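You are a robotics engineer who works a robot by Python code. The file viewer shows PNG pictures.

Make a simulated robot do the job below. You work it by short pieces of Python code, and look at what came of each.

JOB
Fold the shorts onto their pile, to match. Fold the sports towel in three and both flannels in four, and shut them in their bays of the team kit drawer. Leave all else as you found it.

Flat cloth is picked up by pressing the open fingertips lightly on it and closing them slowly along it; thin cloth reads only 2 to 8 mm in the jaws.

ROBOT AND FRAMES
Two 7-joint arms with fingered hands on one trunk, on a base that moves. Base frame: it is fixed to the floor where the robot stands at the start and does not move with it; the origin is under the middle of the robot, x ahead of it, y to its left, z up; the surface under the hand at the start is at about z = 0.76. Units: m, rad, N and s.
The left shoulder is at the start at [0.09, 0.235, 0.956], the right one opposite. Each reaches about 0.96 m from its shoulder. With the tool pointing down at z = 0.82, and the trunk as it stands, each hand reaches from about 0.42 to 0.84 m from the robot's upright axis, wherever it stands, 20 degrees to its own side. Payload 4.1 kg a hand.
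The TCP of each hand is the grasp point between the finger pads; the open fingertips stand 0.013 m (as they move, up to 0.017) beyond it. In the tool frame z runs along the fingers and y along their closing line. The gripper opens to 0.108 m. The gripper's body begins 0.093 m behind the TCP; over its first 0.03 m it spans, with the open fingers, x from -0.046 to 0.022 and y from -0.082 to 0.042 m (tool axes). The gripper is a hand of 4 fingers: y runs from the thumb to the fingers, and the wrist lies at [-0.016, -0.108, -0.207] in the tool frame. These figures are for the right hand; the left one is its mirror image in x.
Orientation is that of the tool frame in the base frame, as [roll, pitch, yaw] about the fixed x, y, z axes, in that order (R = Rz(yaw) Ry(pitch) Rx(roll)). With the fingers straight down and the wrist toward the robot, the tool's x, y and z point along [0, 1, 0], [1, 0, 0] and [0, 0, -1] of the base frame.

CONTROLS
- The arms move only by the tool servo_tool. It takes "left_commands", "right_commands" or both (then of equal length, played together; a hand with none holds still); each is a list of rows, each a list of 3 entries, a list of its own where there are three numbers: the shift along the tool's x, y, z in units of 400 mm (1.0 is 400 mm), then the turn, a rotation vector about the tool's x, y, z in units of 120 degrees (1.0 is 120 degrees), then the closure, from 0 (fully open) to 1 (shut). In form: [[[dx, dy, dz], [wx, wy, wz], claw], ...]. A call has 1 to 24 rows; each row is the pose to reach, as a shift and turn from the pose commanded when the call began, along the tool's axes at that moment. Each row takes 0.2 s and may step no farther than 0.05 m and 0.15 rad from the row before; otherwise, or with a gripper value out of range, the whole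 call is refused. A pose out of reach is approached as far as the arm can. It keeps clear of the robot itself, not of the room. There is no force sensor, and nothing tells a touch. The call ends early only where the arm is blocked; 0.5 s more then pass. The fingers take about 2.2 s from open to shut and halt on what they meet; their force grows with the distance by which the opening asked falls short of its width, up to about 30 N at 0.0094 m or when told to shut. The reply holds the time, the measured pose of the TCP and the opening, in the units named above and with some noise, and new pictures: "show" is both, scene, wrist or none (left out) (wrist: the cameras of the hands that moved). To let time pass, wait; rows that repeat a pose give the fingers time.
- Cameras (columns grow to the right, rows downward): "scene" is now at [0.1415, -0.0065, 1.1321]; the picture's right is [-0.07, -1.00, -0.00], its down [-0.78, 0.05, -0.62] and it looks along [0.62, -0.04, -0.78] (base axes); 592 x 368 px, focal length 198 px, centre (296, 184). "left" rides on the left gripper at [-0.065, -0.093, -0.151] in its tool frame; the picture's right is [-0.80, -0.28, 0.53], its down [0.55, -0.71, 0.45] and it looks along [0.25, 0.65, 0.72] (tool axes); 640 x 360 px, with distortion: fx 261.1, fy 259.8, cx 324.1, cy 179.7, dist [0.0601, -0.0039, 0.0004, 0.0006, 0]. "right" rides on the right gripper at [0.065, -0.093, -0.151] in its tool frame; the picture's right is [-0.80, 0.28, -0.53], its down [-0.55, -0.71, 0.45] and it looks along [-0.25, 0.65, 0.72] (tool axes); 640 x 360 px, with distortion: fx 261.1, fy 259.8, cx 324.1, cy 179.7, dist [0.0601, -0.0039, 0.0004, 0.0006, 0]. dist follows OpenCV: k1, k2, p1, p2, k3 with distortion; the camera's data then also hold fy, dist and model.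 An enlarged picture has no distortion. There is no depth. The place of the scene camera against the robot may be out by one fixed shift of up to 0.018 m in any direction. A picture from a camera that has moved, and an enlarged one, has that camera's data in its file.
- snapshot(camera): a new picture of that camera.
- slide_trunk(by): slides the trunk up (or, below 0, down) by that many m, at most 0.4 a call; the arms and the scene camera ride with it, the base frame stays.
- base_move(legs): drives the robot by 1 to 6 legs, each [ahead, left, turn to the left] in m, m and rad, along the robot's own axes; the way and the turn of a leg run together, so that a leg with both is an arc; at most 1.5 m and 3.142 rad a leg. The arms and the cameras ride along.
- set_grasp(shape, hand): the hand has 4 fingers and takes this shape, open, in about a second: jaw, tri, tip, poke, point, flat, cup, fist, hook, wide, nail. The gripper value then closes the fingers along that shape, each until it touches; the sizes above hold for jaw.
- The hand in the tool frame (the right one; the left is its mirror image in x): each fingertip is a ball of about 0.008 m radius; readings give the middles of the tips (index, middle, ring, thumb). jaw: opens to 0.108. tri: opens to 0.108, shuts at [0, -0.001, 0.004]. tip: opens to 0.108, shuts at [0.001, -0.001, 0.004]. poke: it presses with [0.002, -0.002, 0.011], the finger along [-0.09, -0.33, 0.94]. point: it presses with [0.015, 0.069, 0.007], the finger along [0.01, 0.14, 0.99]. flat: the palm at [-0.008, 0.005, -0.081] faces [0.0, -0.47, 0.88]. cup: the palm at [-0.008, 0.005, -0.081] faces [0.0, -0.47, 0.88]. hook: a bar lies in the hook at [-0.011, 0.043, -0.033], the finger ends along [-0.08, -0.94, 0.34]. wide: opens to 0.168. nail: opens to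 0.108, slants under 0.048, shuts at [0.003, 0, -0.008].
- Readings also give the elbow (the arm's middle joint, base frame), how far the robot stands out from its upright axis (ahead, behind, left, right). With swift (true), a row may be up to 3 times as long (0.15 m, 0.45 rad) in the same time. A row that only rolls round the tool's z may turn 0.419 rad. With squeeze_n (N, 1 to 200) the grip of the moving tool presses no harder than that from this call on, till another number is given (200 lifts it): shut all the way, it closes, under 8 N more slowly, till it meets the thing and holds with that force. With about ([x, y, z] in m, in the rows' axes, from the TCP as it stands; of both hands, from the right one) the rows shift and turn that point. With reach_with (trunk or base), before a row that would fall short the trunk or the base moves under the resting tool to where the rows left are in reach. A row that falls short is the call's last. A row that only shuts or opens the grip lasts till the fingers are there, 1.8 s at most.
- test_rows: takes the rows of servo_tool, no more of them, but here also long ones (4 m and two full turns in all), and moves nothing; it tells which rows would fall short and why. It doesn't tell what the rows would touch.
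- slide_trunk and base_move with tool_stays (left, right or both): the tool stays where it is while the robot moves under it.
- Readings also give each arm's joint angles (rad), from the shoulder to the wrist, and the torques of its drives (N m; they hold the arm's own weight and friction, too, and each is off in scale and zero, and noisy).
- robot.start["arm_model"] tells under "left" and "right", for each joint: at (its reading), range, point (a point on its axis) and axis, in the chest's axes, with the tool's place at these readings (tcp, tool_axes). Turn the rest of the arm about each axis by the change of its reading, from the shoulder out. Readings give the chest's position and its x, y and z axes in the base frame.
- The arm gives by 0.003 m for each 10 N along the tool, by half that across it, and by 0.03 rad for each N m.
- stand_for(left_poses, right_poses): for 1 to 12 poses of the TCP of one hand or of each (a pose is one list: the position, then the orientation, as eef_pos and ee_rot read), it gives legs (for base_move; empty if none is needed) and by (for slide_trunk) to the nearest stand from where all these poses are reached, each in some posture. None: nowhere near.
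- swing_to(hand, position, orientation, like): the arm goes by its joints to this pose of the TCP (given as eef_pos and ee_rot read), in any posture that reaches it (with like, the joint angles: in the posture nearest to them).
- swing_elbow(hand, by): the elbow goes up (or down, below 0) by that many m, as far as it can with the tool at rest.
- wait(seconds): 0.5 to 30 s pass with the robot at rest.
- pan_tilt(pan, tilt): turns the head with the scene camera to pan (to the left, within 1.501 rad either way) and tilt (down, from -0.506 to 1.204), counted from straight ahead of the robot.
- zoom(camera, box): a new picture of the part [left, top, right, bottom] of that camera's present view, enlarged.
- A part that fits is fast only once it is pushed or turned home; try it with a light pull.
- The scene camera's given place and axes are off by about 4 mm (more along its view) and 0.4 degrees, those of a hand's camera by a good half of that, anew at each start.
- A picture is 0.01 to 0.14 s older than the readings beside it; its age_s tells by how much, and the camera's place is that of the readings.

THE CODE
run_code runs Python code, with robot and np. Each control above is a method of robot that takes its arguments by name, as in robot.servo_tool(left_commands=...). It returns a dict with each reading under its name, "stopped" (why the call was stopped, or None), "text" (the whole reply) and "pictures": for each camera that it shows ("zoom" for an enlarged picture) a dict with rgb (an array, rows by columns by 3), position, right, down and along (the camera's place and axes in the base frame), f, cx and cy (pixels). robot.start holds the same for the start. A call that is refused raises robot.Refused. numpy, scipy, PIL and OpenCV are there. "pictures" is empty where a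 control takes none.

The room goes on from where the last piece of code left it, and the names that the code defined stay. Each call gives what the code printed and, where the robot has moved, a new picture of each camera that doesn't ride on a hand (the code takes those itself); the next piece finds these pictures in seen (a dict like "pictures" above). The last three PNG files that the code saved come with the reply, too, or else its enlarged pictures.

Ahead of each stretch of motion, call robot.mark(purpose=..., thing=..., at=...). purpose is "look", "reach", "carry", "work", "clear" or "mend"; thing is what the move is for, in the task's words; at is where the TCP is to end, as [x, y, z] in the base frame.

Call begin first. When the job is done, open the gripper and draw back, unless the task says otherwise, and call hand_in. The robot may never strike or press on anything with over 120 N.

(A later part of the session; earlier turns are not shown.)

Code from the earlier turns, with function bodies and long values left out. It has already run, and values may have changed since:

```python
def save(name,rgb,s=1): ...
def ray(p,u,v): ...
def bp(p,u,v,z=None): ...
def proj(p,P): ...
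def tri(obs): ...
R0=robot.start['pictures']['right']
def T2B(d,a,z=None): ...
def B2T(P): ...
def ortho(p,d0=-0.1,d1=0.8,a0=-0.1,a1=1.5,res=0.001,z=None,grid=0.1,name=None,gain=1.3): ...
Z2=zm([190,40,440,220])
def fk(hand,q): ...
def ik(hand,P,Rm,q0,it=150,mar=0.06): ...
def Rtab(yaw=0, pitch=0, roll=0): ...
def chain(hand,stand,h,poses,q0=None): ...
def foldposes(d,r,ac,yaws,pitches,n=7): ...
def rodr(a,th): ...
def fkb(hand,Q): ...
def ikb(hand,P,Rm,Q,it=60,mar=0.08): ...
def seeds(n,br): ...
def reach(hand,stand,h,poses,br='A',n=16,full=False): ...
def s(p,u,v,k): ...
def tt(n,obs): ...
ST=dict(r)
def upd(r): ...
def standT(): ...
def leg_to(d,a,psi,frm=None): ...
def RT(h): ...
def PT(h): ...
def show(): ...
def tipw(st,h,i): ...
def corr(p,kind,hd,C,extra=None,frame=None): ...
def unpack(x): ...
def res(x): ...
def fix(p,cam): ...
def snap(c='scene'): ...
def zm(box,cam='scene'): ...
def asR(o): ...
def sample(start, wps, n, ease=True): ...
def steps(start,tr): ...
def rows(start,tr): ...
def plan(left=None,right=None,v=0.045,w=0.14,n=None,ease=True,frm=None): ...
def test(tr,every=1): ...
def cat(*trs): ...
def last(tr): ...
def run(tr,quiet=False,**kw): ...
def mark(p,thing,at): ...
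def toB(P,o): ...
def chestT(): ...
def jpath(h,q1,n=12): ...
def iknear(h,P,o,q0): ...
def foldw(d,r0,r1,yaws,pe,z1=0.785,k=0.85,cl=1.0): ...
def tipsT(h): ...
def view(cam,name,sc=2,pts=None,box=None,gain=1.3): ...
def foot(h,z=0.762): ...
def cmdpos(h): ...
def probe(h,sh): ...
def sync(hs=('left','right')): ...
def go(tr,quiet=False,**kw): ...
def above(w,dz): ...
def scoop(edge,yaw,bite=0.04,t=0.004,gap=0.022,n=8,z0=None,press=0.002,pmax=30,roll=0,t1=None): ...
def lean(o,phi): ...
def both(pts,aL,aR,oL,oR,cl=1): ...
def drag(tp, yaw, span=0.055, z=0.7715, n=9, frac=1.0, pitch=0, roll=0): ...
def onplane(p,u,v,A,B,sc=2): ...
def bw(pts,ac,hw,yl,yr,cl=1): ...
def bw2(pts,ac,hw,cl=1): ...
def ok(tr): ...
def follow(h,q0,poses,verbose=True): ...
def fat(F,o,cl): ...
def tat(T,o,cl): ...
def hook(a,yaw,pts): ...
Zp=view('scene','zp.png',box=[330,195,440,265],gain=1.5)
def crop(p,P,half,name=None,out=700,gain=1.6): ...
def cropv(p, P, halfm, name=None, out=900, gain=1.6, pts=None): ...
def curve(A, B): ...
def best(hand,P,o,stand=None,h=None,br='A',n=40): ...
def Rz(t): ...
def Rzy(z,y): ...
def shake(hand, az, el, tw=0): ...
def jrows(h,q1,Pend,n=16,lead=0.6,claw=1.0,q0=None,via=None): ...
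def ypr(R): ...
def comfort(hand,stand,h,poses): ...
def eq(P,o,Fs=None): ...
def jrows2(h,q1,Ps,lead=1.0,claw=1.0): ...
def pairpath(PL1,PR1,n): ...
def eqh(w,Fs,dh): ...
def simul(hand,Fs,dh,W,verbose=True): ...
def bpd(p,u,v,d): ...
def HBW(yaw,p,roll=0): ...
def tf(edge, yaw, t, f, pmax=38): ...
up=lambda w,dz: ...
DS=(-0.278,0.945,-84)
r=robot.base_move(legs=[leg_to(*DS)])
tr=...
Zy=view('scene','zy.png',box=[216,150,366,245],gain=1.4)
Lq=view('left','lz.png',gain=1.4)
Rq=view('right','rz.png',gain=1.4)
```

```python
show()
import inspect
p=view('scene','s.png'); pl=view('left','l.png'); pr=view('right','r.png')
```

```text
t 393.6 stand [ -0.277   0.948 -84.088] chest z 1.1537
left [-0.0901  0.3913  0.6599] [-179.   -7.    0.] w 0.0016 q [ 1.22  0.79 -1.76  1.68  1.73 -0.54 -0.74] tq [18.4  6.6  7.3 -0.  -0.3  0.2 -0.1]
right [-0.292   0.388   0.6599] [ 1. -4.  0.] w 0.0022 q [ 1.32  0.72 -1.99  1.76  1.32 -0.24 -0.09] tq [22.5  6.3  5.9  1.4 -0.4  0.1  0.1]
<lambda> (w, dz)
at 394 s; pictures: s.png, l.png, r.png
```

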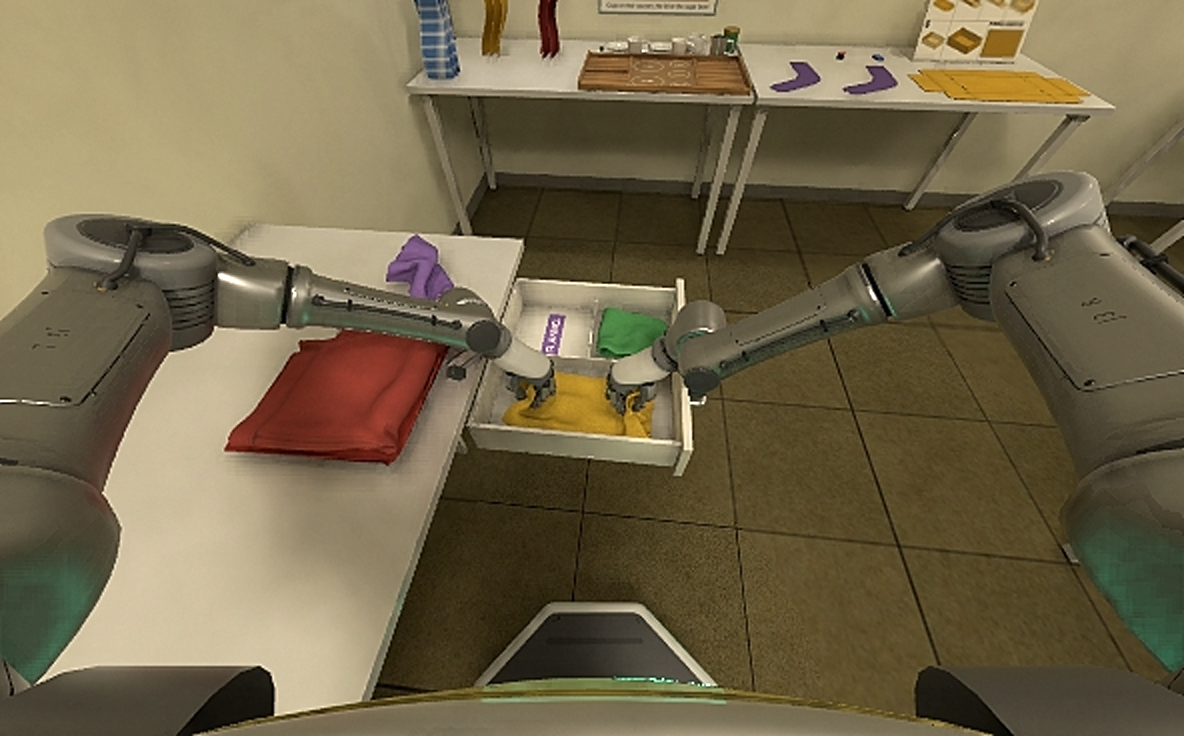

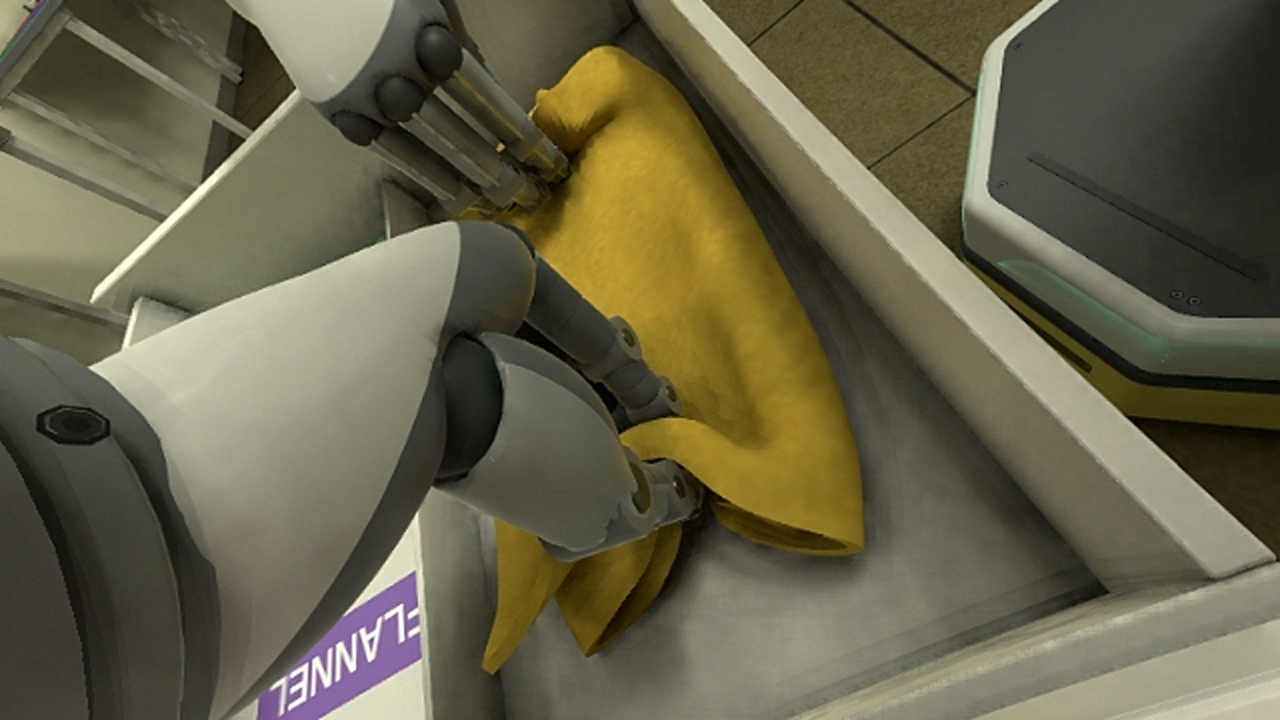

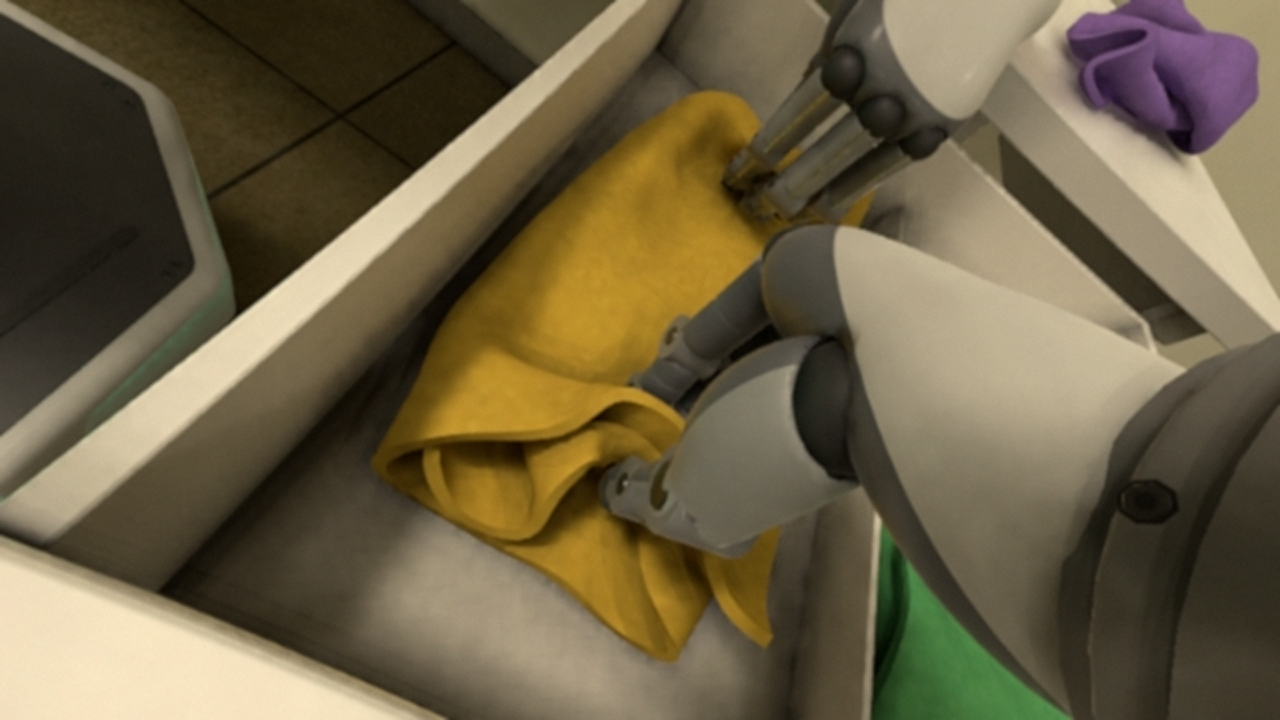

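```python
print(tipsT('left')); print(tipsT('right'))
for cl in (1,0.85,0.7,0.6,0.5):
    print(cl, tat([0,0,0],(0,0,0),cl), fat([0,0,0],(0,0,0),cl))
import dis
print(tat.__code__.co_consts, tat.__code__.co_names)
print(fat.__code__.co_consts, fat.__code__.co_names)
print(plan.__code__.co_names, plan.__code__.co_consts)
print(np.round(Rtab(1,-4,0),3)); print(np.round(Rtab(-179,-7,0),3))
o=ortho(pr,-0.40,0.02,0.26,0.52,0.0004,z=0.64,grid=0.02,name='or.png')
o=ortho(pl,-0.40,0.02,0.26,0.52,0.0004,z=0.64,grid=0.02,name='ol.png')
```

```text
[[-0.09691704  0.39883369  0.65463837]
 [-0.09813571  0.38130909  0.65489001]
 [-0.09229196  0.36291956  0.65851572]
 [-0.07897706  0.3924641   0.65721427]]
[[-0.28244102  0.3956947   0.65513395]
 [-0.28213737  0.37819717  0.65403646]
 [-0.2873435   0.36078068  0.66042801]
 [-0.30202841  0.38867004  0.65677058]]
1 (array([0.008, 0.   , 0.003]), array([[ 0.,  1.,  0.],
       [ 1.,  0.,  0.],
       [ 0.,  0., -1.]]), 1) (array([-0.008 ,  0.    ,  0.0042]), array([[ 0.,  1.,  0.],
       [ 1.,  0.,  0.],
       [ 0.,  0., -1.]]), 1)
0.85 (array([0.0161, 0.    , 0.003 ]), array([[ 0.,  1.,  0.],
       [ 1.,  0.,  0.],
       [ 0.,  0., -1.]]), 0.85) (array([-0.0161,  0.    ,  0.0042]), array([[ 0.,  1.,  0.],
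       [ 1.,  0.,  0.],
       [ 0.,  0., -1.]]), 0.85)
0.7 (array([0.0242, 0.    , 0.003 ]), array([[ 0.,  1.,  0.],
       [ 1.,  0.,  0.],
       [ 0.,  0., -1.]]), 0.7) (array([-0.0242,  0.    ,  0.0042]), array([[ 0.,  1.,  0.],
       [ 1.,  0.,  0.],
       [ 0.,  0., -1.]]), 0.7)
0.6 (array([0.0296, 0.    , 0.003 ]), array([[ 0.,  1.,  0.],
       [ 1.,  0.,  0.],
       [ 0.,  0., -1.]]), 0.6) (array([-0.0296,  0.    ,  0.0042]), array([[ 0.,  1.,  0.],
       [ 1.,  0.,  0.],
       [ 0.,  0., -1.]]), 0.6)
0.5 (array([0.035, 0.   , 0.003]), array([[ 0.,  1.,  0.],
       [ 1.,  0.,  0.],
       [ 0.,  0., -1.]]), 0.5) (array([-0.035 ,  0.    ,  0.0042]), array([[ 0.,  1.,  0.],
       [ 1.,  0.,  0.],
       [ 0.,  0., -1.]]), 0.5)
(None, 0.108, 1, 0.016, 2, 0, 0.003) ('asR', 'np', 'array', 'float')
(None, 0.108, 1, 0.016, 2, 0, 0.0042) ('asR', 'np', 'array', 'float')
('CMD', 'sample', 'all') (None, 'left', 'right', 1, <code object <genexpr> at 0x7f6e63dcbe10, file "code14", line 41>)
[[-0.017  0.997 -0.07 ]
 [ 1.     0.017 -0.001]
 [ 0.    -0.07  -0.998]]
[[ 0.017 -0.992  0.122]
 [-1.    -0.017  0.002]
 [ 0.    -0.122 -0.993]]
at 394 s; pictures: or.png, ol.png
```

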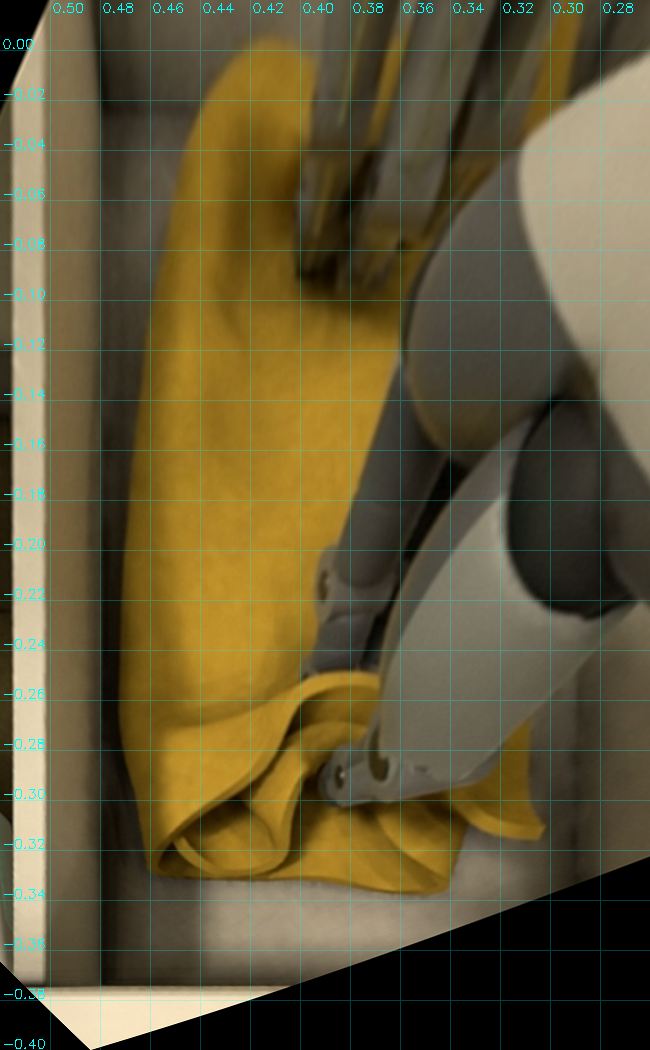

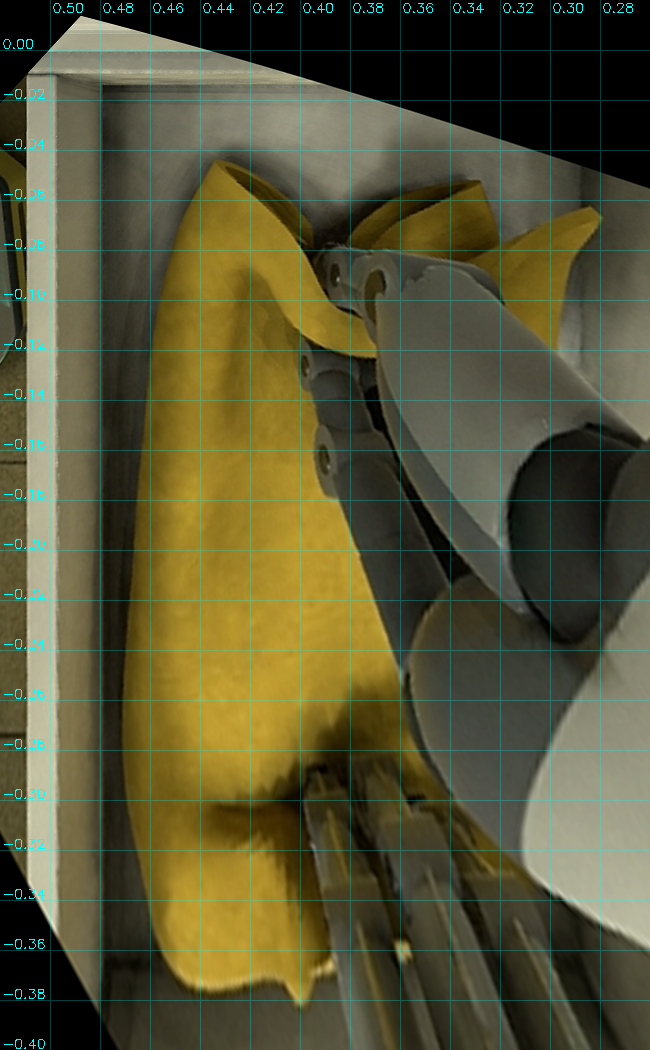

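```python
FL=np.array([-0.0975,0.391,0.655]); FR=np.array([-0.284,0.388,0.655])
L=[fat(FL,(-179,-15,0),0.62)+(1.2,)]
R_=[fat(FR,(1,-12,0),0.62)+(1.2,)]
t1=plan(left=L,right=R_)
L2=[fat(FL+[0.008,0,0.03],(-179,-18,0),0.62), fat(FL+[0.0,0,0.11],(-179,-18,0),0.62)]
R2=[fat(FR+[-0.008,0,0.03],(1,-15,0),0.62), fat(FR+[-0.004,0,0.11],(1,-15,0),0.62)]
t2=plan(left=L2,right=R2,frm=last(t1),n=7)
tr=cat(t1,t2)
print(test(tr))
mark('clear','sports towel',[-0.31,0.388,0.77])
go(tr)
p=view('scene','s.png'); pl=view('left','l.png'); pr=view('right','r.png')
```

```text
8 of 8 rows: every row is in reach
left fingertips at the last pose, as now bent (base frame): [[0.418, 0.105, 0.771], [0.411, 0.089, 0.771], [0.409, 0.07, 0.776], [0.432, 0.093, 0.777]]
right fingertips at the last pose, as now bent (base frame): [[0.204, 0.185, 0.769], [0.198, 0.169, 0.769], [0.188, 0.154, 0.775], [0.185, 0.185, 0.776]]
{'stopped': None, 'text': 'every row is in reach\nleft fingertips at the last pose, as now bent (base frame): [[0.418, 0.105, 0.771], [0.411, 0.089, 0.771], [0.409, 0.07, 0.776], [0.432, 0.093, 0.777]]\nright fingertips at the last pose, as now bent (base frame): [[0.204, 0.185, 0.769], [0.198, 0.169, 0.769], [0.188, 0.154, 0.775], [0.185, 0.185, 0.776]]', 'every row is in reach': '', 'left fingertips at the last pose, as now bent (base frame)': [[0.418, 0.105, 0.771], [0.411, 0.089, 0.771], [0.409, 0.07, 0.776], [0.432, 0.093, 0.777]], 'right fingertips at the last pose, as now bent (base frame)': [[0.204, 0.185, 0.769], [0.198, 0.169, 0.769], [0.188, 0.154, 0.775], [0.185, 0.185, 0.776]], 'pictures': {}}
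8 rows; err mm {'left': ([0.7, 0.1, 1.3], 0.2), 'right': ([-0.3, -2.2, 0.7], 0.3)}
t 396.0 stand [ -0.277   0.948 -84.088] chest z 1.1533
left [-0.071   0.3916  0.7791] [-179.  -18.   -0.] w 0.0417 q [ 1.48  0.9  -1.82  1.9   1.65 -0.72 -0.46] tq [21.1  6.4  8.6 -0.3 -0.4  0.5 -0.1]
right [-0.3148  0.3854  0.7771] [  1. -15.   0.] w 0.0408 q [ 1.59  0.82 -1.99  1.98  1.47 -0.51 -0.03] tq [24.1  5.7  7.7  0.6 -0.6  0.4  0.1]
at 396 s; pictures: scene, s.png, l.png, r.png
```

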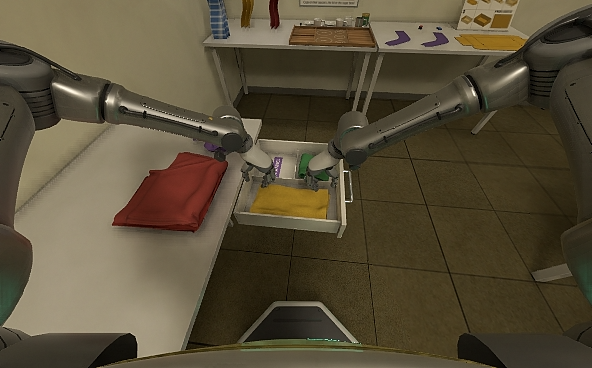

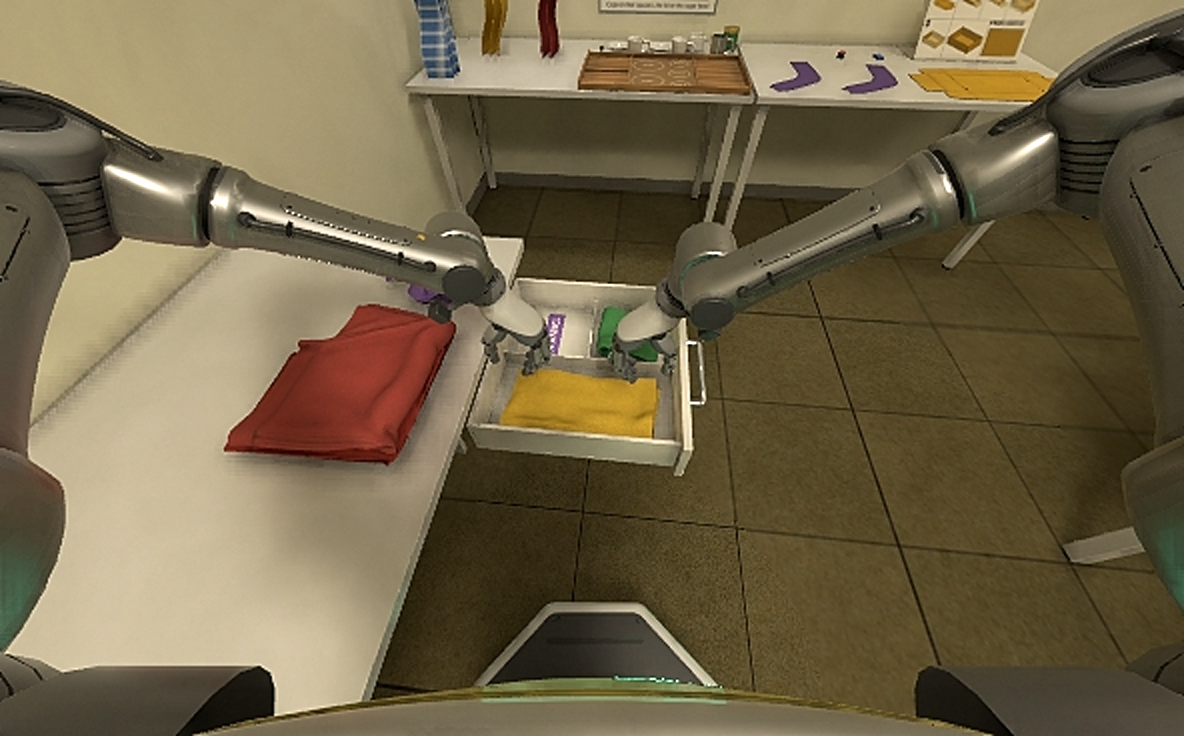

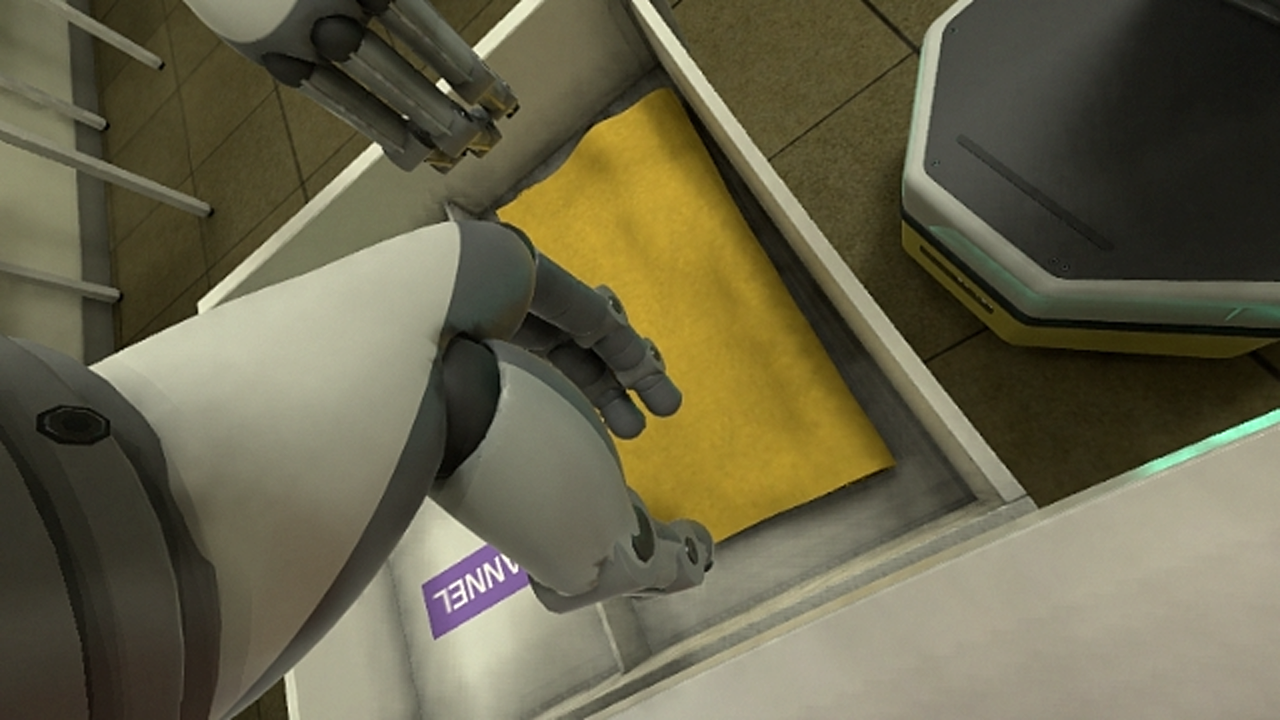

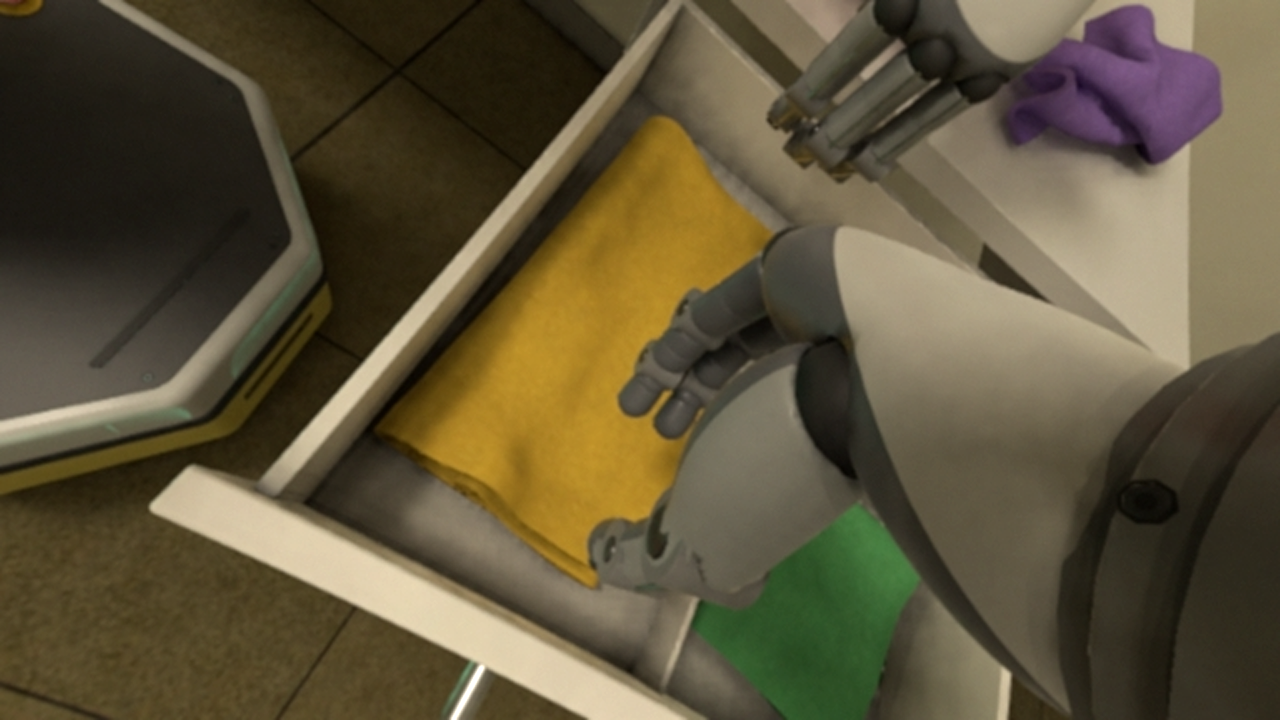

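```python
z1=view('right','z1.png',box=[170,180,330,310])
z2=view('scene','z2.png',box=[230,130,360,240])
o=ortho(z2,-0.42,0.04,0.04,0.54,0.0005,z=0.645,grid=0.02,name='o2.png')
```

```text
at 396 s; pictures: z1.png, z2.png, o2.png
```

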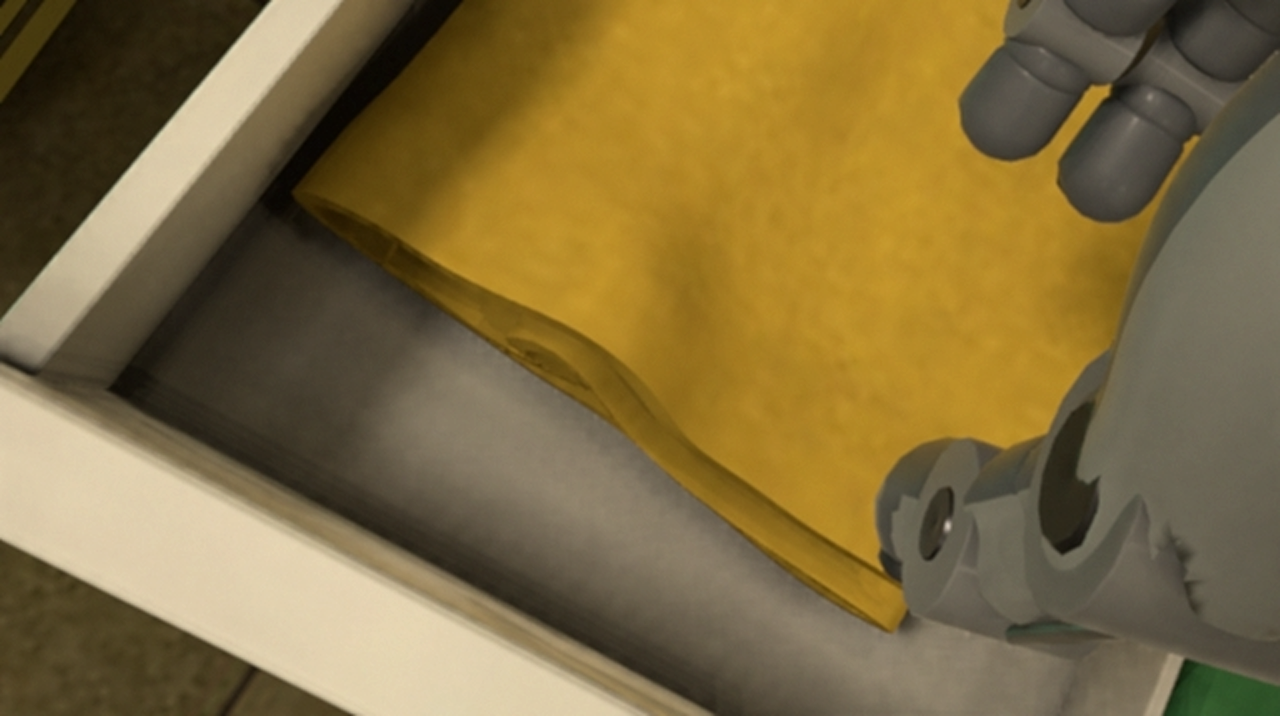

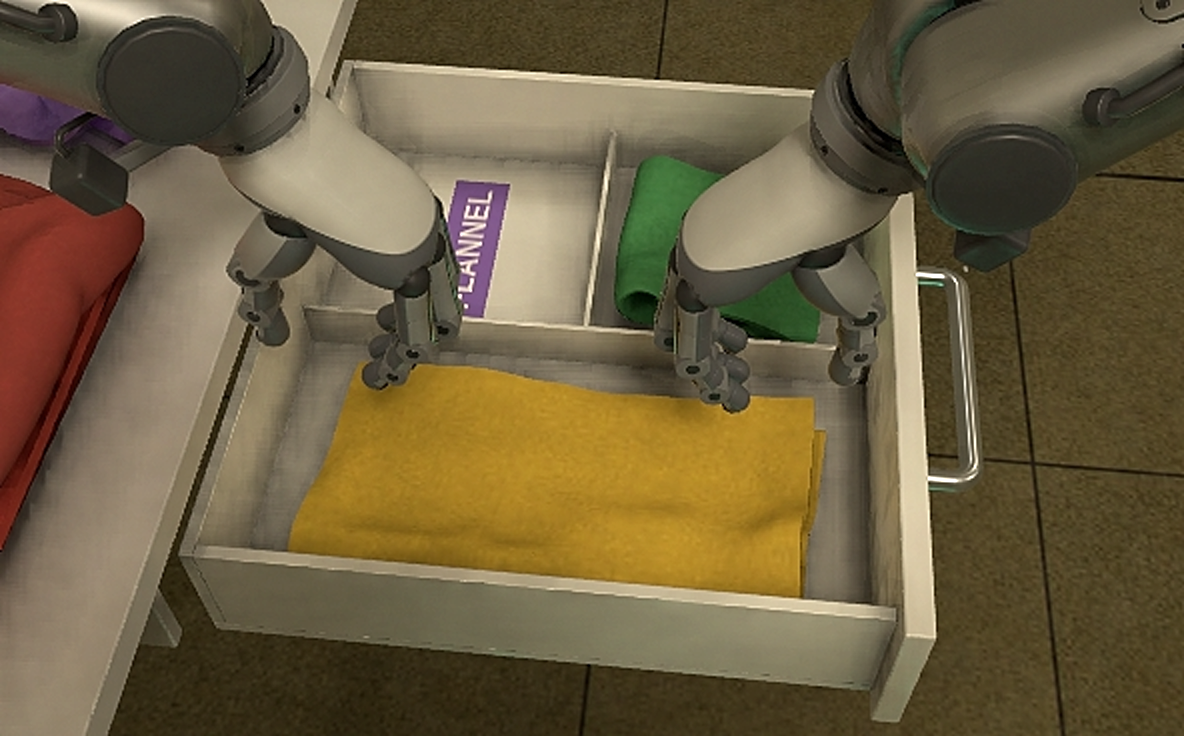

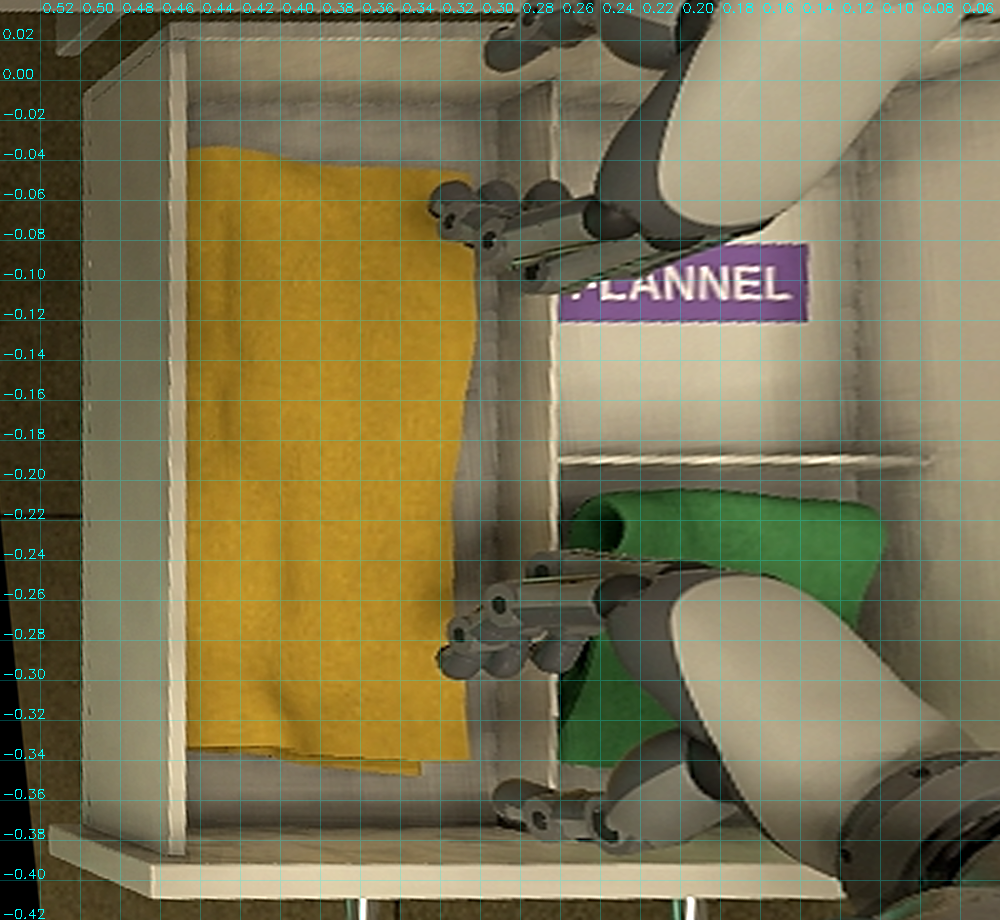

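```python
z1=view('right','z1.png',box=[195,205,275,260],gain=1.8)
from PIL import Image, ImageOps
im=np.array(Image.open('z1.png')).astype(float)
ch=im[...,0]-0.0*im[...,2]
lo,hi=np.percentile(ch,2),np.percentile(ch,90)
Image.fromarray(np.clip((ch-lo)/(hi-lo)*255,0,255).astype(np.uint8)).save('z1b.png')
z3=view('left','z3.png',box=[340,190,470,290],gain=1.6)
```

```text
at 396 s; pictures: z1.png, z1b.png, z3.png
```

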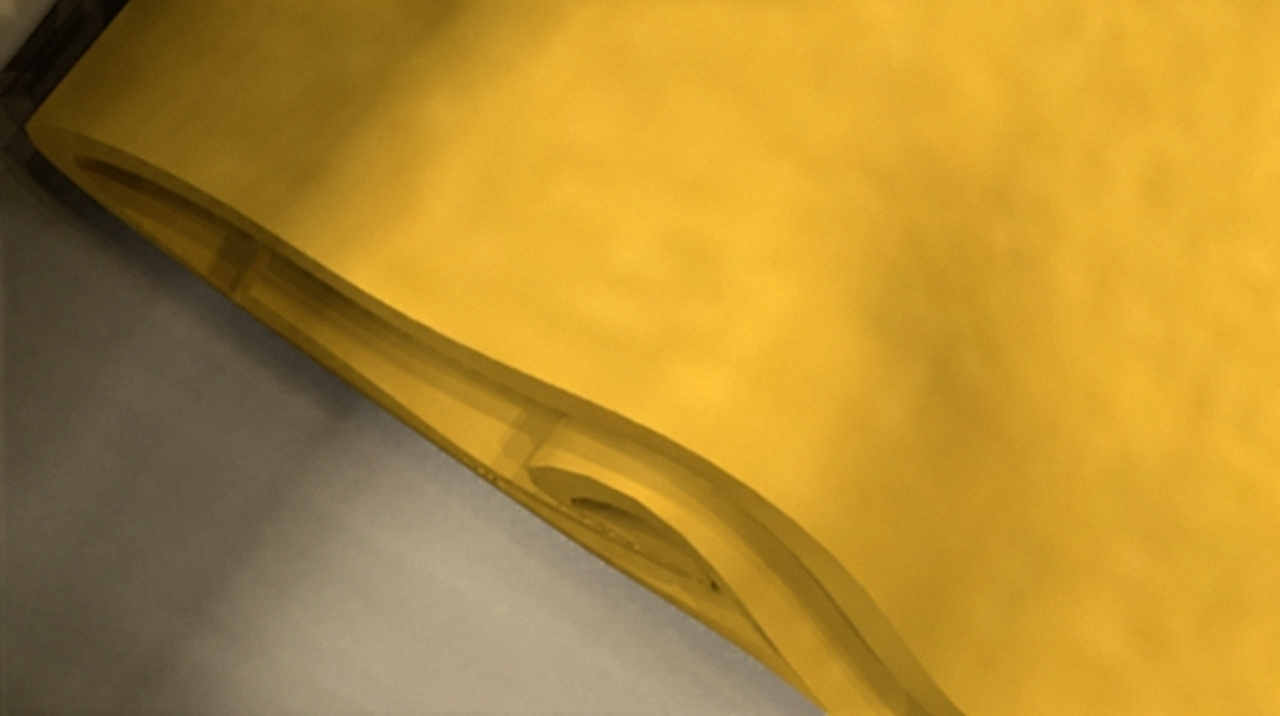

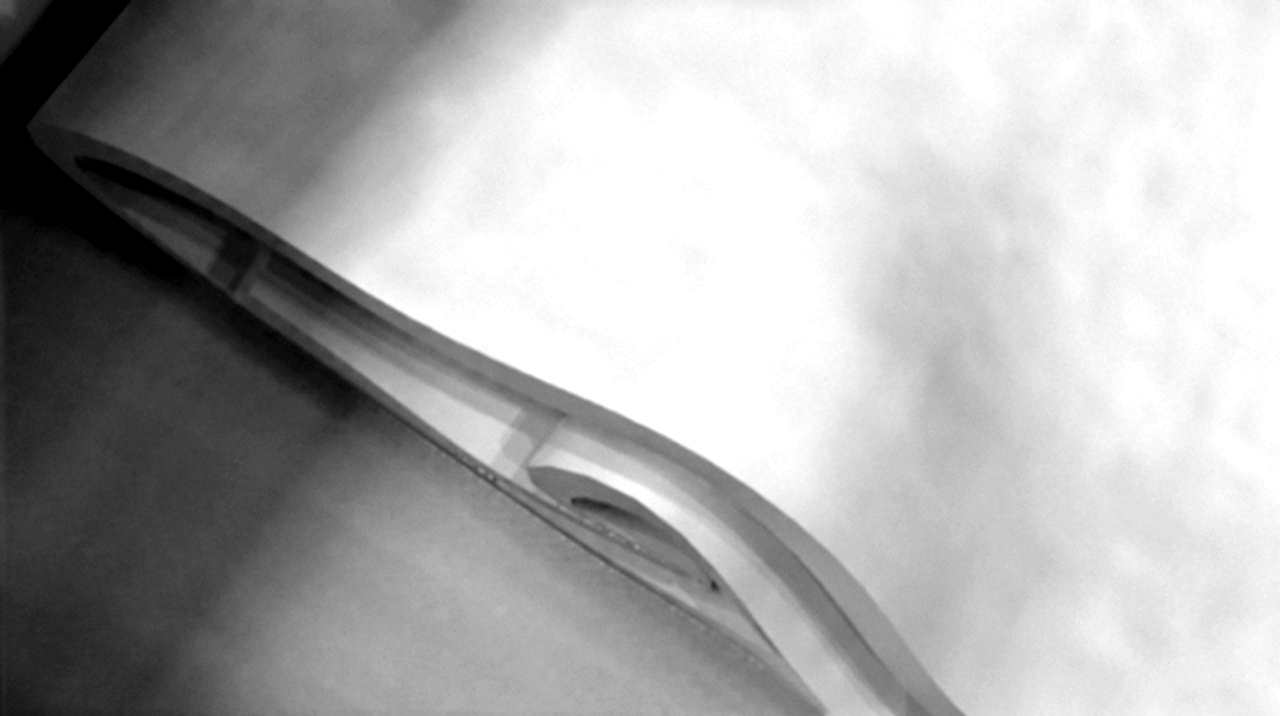

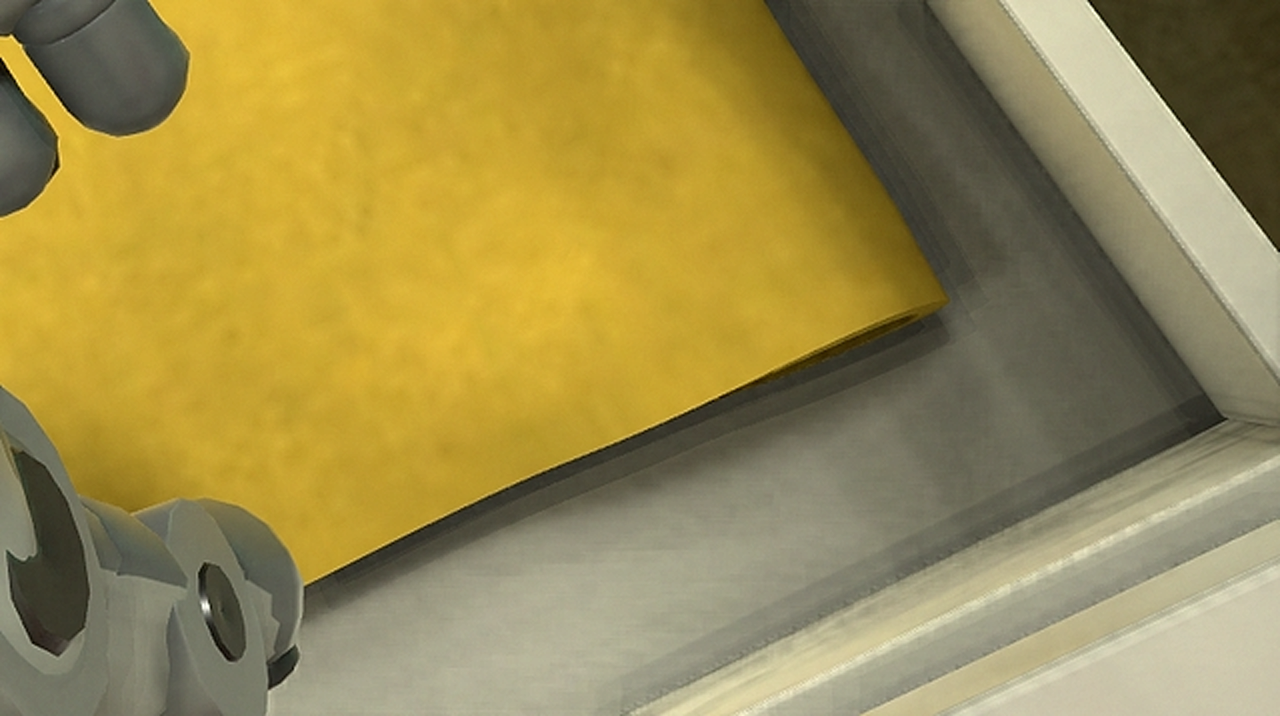

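```python
zp=view('right','zp.png',box=[480,0,640,100],gain=1.6)
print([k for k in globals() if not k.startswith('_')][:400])
```

```text
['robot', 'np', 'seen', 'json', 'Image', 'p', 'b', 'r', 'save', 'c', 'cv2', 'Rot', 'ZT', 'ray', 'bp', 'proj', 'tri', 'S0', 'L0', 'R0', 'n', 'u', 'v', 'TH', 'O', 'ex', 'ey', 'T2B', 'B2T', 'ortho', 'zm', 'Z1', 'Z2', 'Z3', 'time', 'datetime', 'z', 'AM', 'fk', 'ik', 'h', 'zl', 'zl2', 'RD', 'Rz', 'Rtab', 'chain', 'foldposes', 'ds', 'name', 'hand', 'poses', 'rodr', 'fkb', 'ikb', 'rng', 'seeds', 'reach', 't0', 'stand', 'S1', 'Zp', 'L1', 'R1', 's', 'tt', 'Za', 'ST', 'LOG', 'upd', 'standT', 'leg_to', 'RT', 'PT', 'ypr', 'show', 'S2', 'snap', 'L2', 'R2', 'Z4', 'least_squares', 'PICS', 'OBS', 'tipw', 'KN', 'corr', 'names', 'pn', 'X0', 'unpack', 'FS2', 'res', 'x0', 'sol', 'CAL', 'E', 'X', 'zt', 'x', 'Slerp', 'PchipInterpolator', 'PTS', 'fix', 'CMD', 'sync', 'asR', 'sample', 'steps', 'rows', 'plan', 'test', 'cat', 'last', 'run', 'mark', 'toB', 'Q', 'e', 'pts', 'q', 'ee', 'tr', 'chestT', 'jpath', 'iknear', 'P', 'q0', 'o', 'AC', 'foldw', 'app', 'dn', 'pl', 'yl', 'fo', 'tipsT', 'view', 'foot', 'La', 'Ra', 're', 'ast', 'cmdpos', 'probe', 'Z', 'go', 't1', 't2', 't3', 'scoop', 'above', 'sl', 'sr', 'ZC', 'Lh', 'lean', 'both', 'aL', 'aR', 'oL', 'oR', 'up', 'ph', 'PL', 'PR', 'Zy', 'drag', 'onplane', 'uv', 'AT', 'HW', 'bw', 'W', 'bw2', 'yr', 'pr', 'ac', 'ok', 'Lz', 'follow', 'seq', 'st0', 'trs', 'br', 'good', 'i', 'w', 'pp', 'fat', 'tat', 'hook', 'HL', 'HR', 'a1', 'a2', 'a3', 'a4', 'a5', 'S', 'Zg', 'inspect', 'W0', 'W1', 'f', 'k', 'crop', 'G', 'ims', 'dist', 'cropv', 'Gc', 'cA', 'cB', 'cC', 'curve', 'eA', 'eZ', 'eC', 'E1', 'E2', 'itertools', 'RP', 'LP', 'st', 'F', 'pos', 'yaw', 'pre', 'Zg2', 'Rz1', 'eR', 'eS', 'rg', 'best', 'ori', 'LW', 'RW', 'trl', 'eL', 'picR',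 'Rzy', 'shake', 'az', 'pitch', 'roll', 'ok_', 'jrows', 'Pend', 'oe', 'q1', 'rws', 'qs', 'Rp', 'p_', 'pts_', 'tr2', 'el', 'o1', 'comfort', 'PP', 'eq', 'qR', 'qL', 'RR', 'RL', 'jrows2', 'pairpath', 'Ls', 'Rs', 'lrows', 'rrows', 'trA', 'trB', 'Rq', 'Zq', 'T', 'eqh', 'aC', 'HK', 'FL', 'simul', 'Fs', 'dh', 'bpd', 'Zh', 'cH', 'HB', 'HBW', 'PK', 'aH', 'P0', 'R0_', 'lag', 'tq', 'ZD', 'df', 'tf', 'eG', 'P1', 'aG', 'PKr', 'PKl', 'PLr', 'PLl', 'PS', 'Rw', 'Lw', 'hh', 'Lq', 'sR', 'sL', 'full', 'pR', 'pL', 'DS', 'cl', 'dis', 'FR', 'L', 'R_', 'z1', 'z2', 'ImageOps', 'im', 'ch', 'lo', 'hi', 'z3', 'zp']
at 396 s; pictures: zp.png
```

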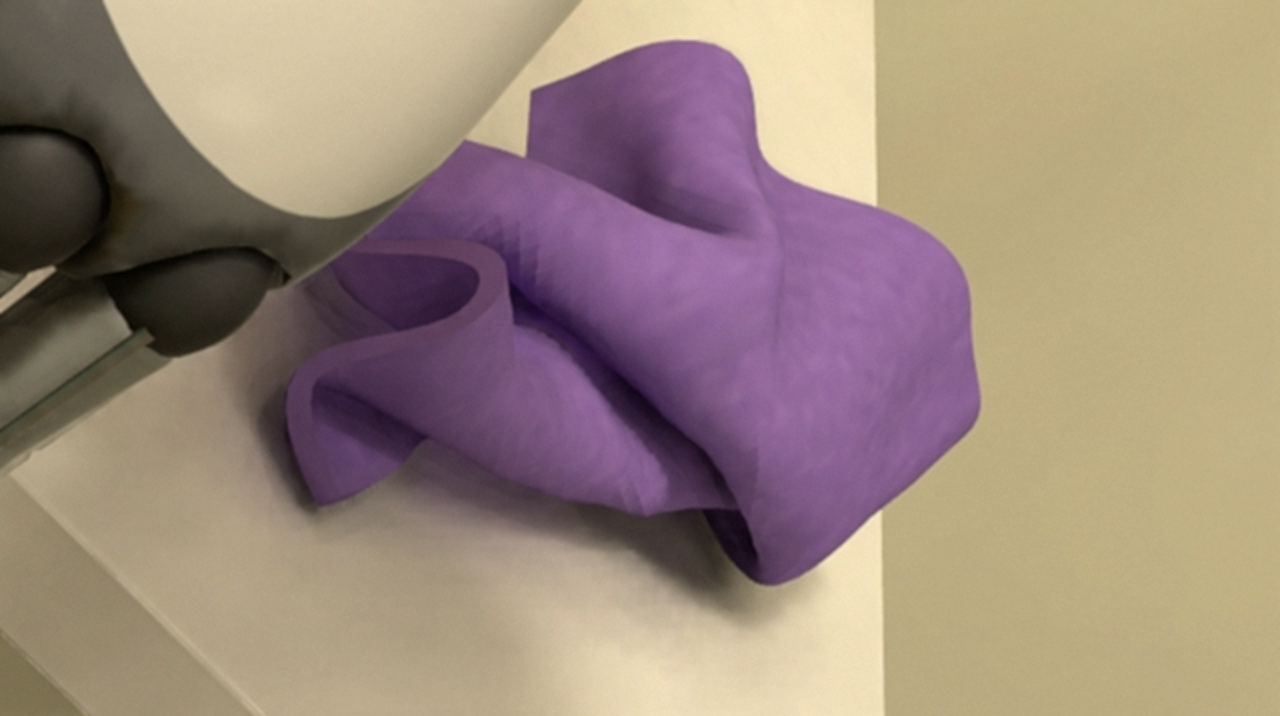

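```python
def ispic(x): return isinstance(x,dict) and 'rgb' in x and 'position' in x
cands=[]
for k_,v_ in list(globals().items()):
    if ispic(v_): cands.append((k_,v_))
    elif isinstance(v_,dict):
        for k2,v2 in v_.items():
            if ispic(v2): cands.append((f'{k_}[{k2!r}]',v2))
    elif isinstance(v_,(list,tuple)):
        for i2,v2 in enumerate(v_):
            if ispic(v2): cands.append((f'{k_}[{i2}]',v2))
for k_,v_ in cands:
    rgb=v_['rgb'].astype(int)
    m=(rgb[...,2]>rgb[...,1]+25)&(rgb[...,0]>rgb[...,1]+15)
    if m.sum()>1500: print(k_,v_['rgb'].shape,m.sum(),np.round(B2T(v_['position']),3),round(v_['f']))
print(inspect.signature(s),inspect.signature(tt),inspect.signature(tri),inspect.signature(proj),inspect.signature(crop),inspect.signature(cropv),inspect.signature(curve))
```

```text
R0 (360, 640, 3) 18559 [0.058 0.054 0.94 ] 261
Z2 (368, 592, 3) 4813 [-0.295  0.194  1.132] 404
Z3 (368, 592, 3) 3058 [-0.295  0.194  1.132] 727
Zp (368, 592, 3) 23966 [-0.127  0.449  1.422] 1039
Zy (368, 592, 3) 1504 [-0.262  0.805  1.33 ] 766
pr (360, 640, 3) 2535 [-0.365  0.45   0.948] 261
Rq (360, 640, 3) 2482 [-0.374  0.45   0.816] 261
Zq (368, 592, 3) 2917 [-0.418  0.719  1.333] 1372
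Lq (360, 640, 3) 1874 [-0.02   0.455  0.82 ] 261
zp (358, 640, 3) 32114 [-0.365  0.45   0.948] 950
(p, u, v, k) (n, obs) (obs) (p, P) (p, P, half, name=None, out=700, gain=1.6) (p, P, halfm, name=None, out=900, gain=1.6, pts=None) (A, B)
at 396 s; pictures: none, as the robot has not moved
```

```python
def sv(pic,name,sc=2,gain=1.6):
    im=np.clip(pic['rgb'].astype(float)*gain,0,255).astype(np.uint8)
    Image.fromarray(im).resize((im.shape[1]*sc,im.shape[0]*sc),Image.LANCZOS).save(name)
sv(R0,'a.png'); sv(Zp,'b.png'); sv(Z2,'c.png')
```

```text
at 396 s; pictures: a.png, b.png, c.png
```

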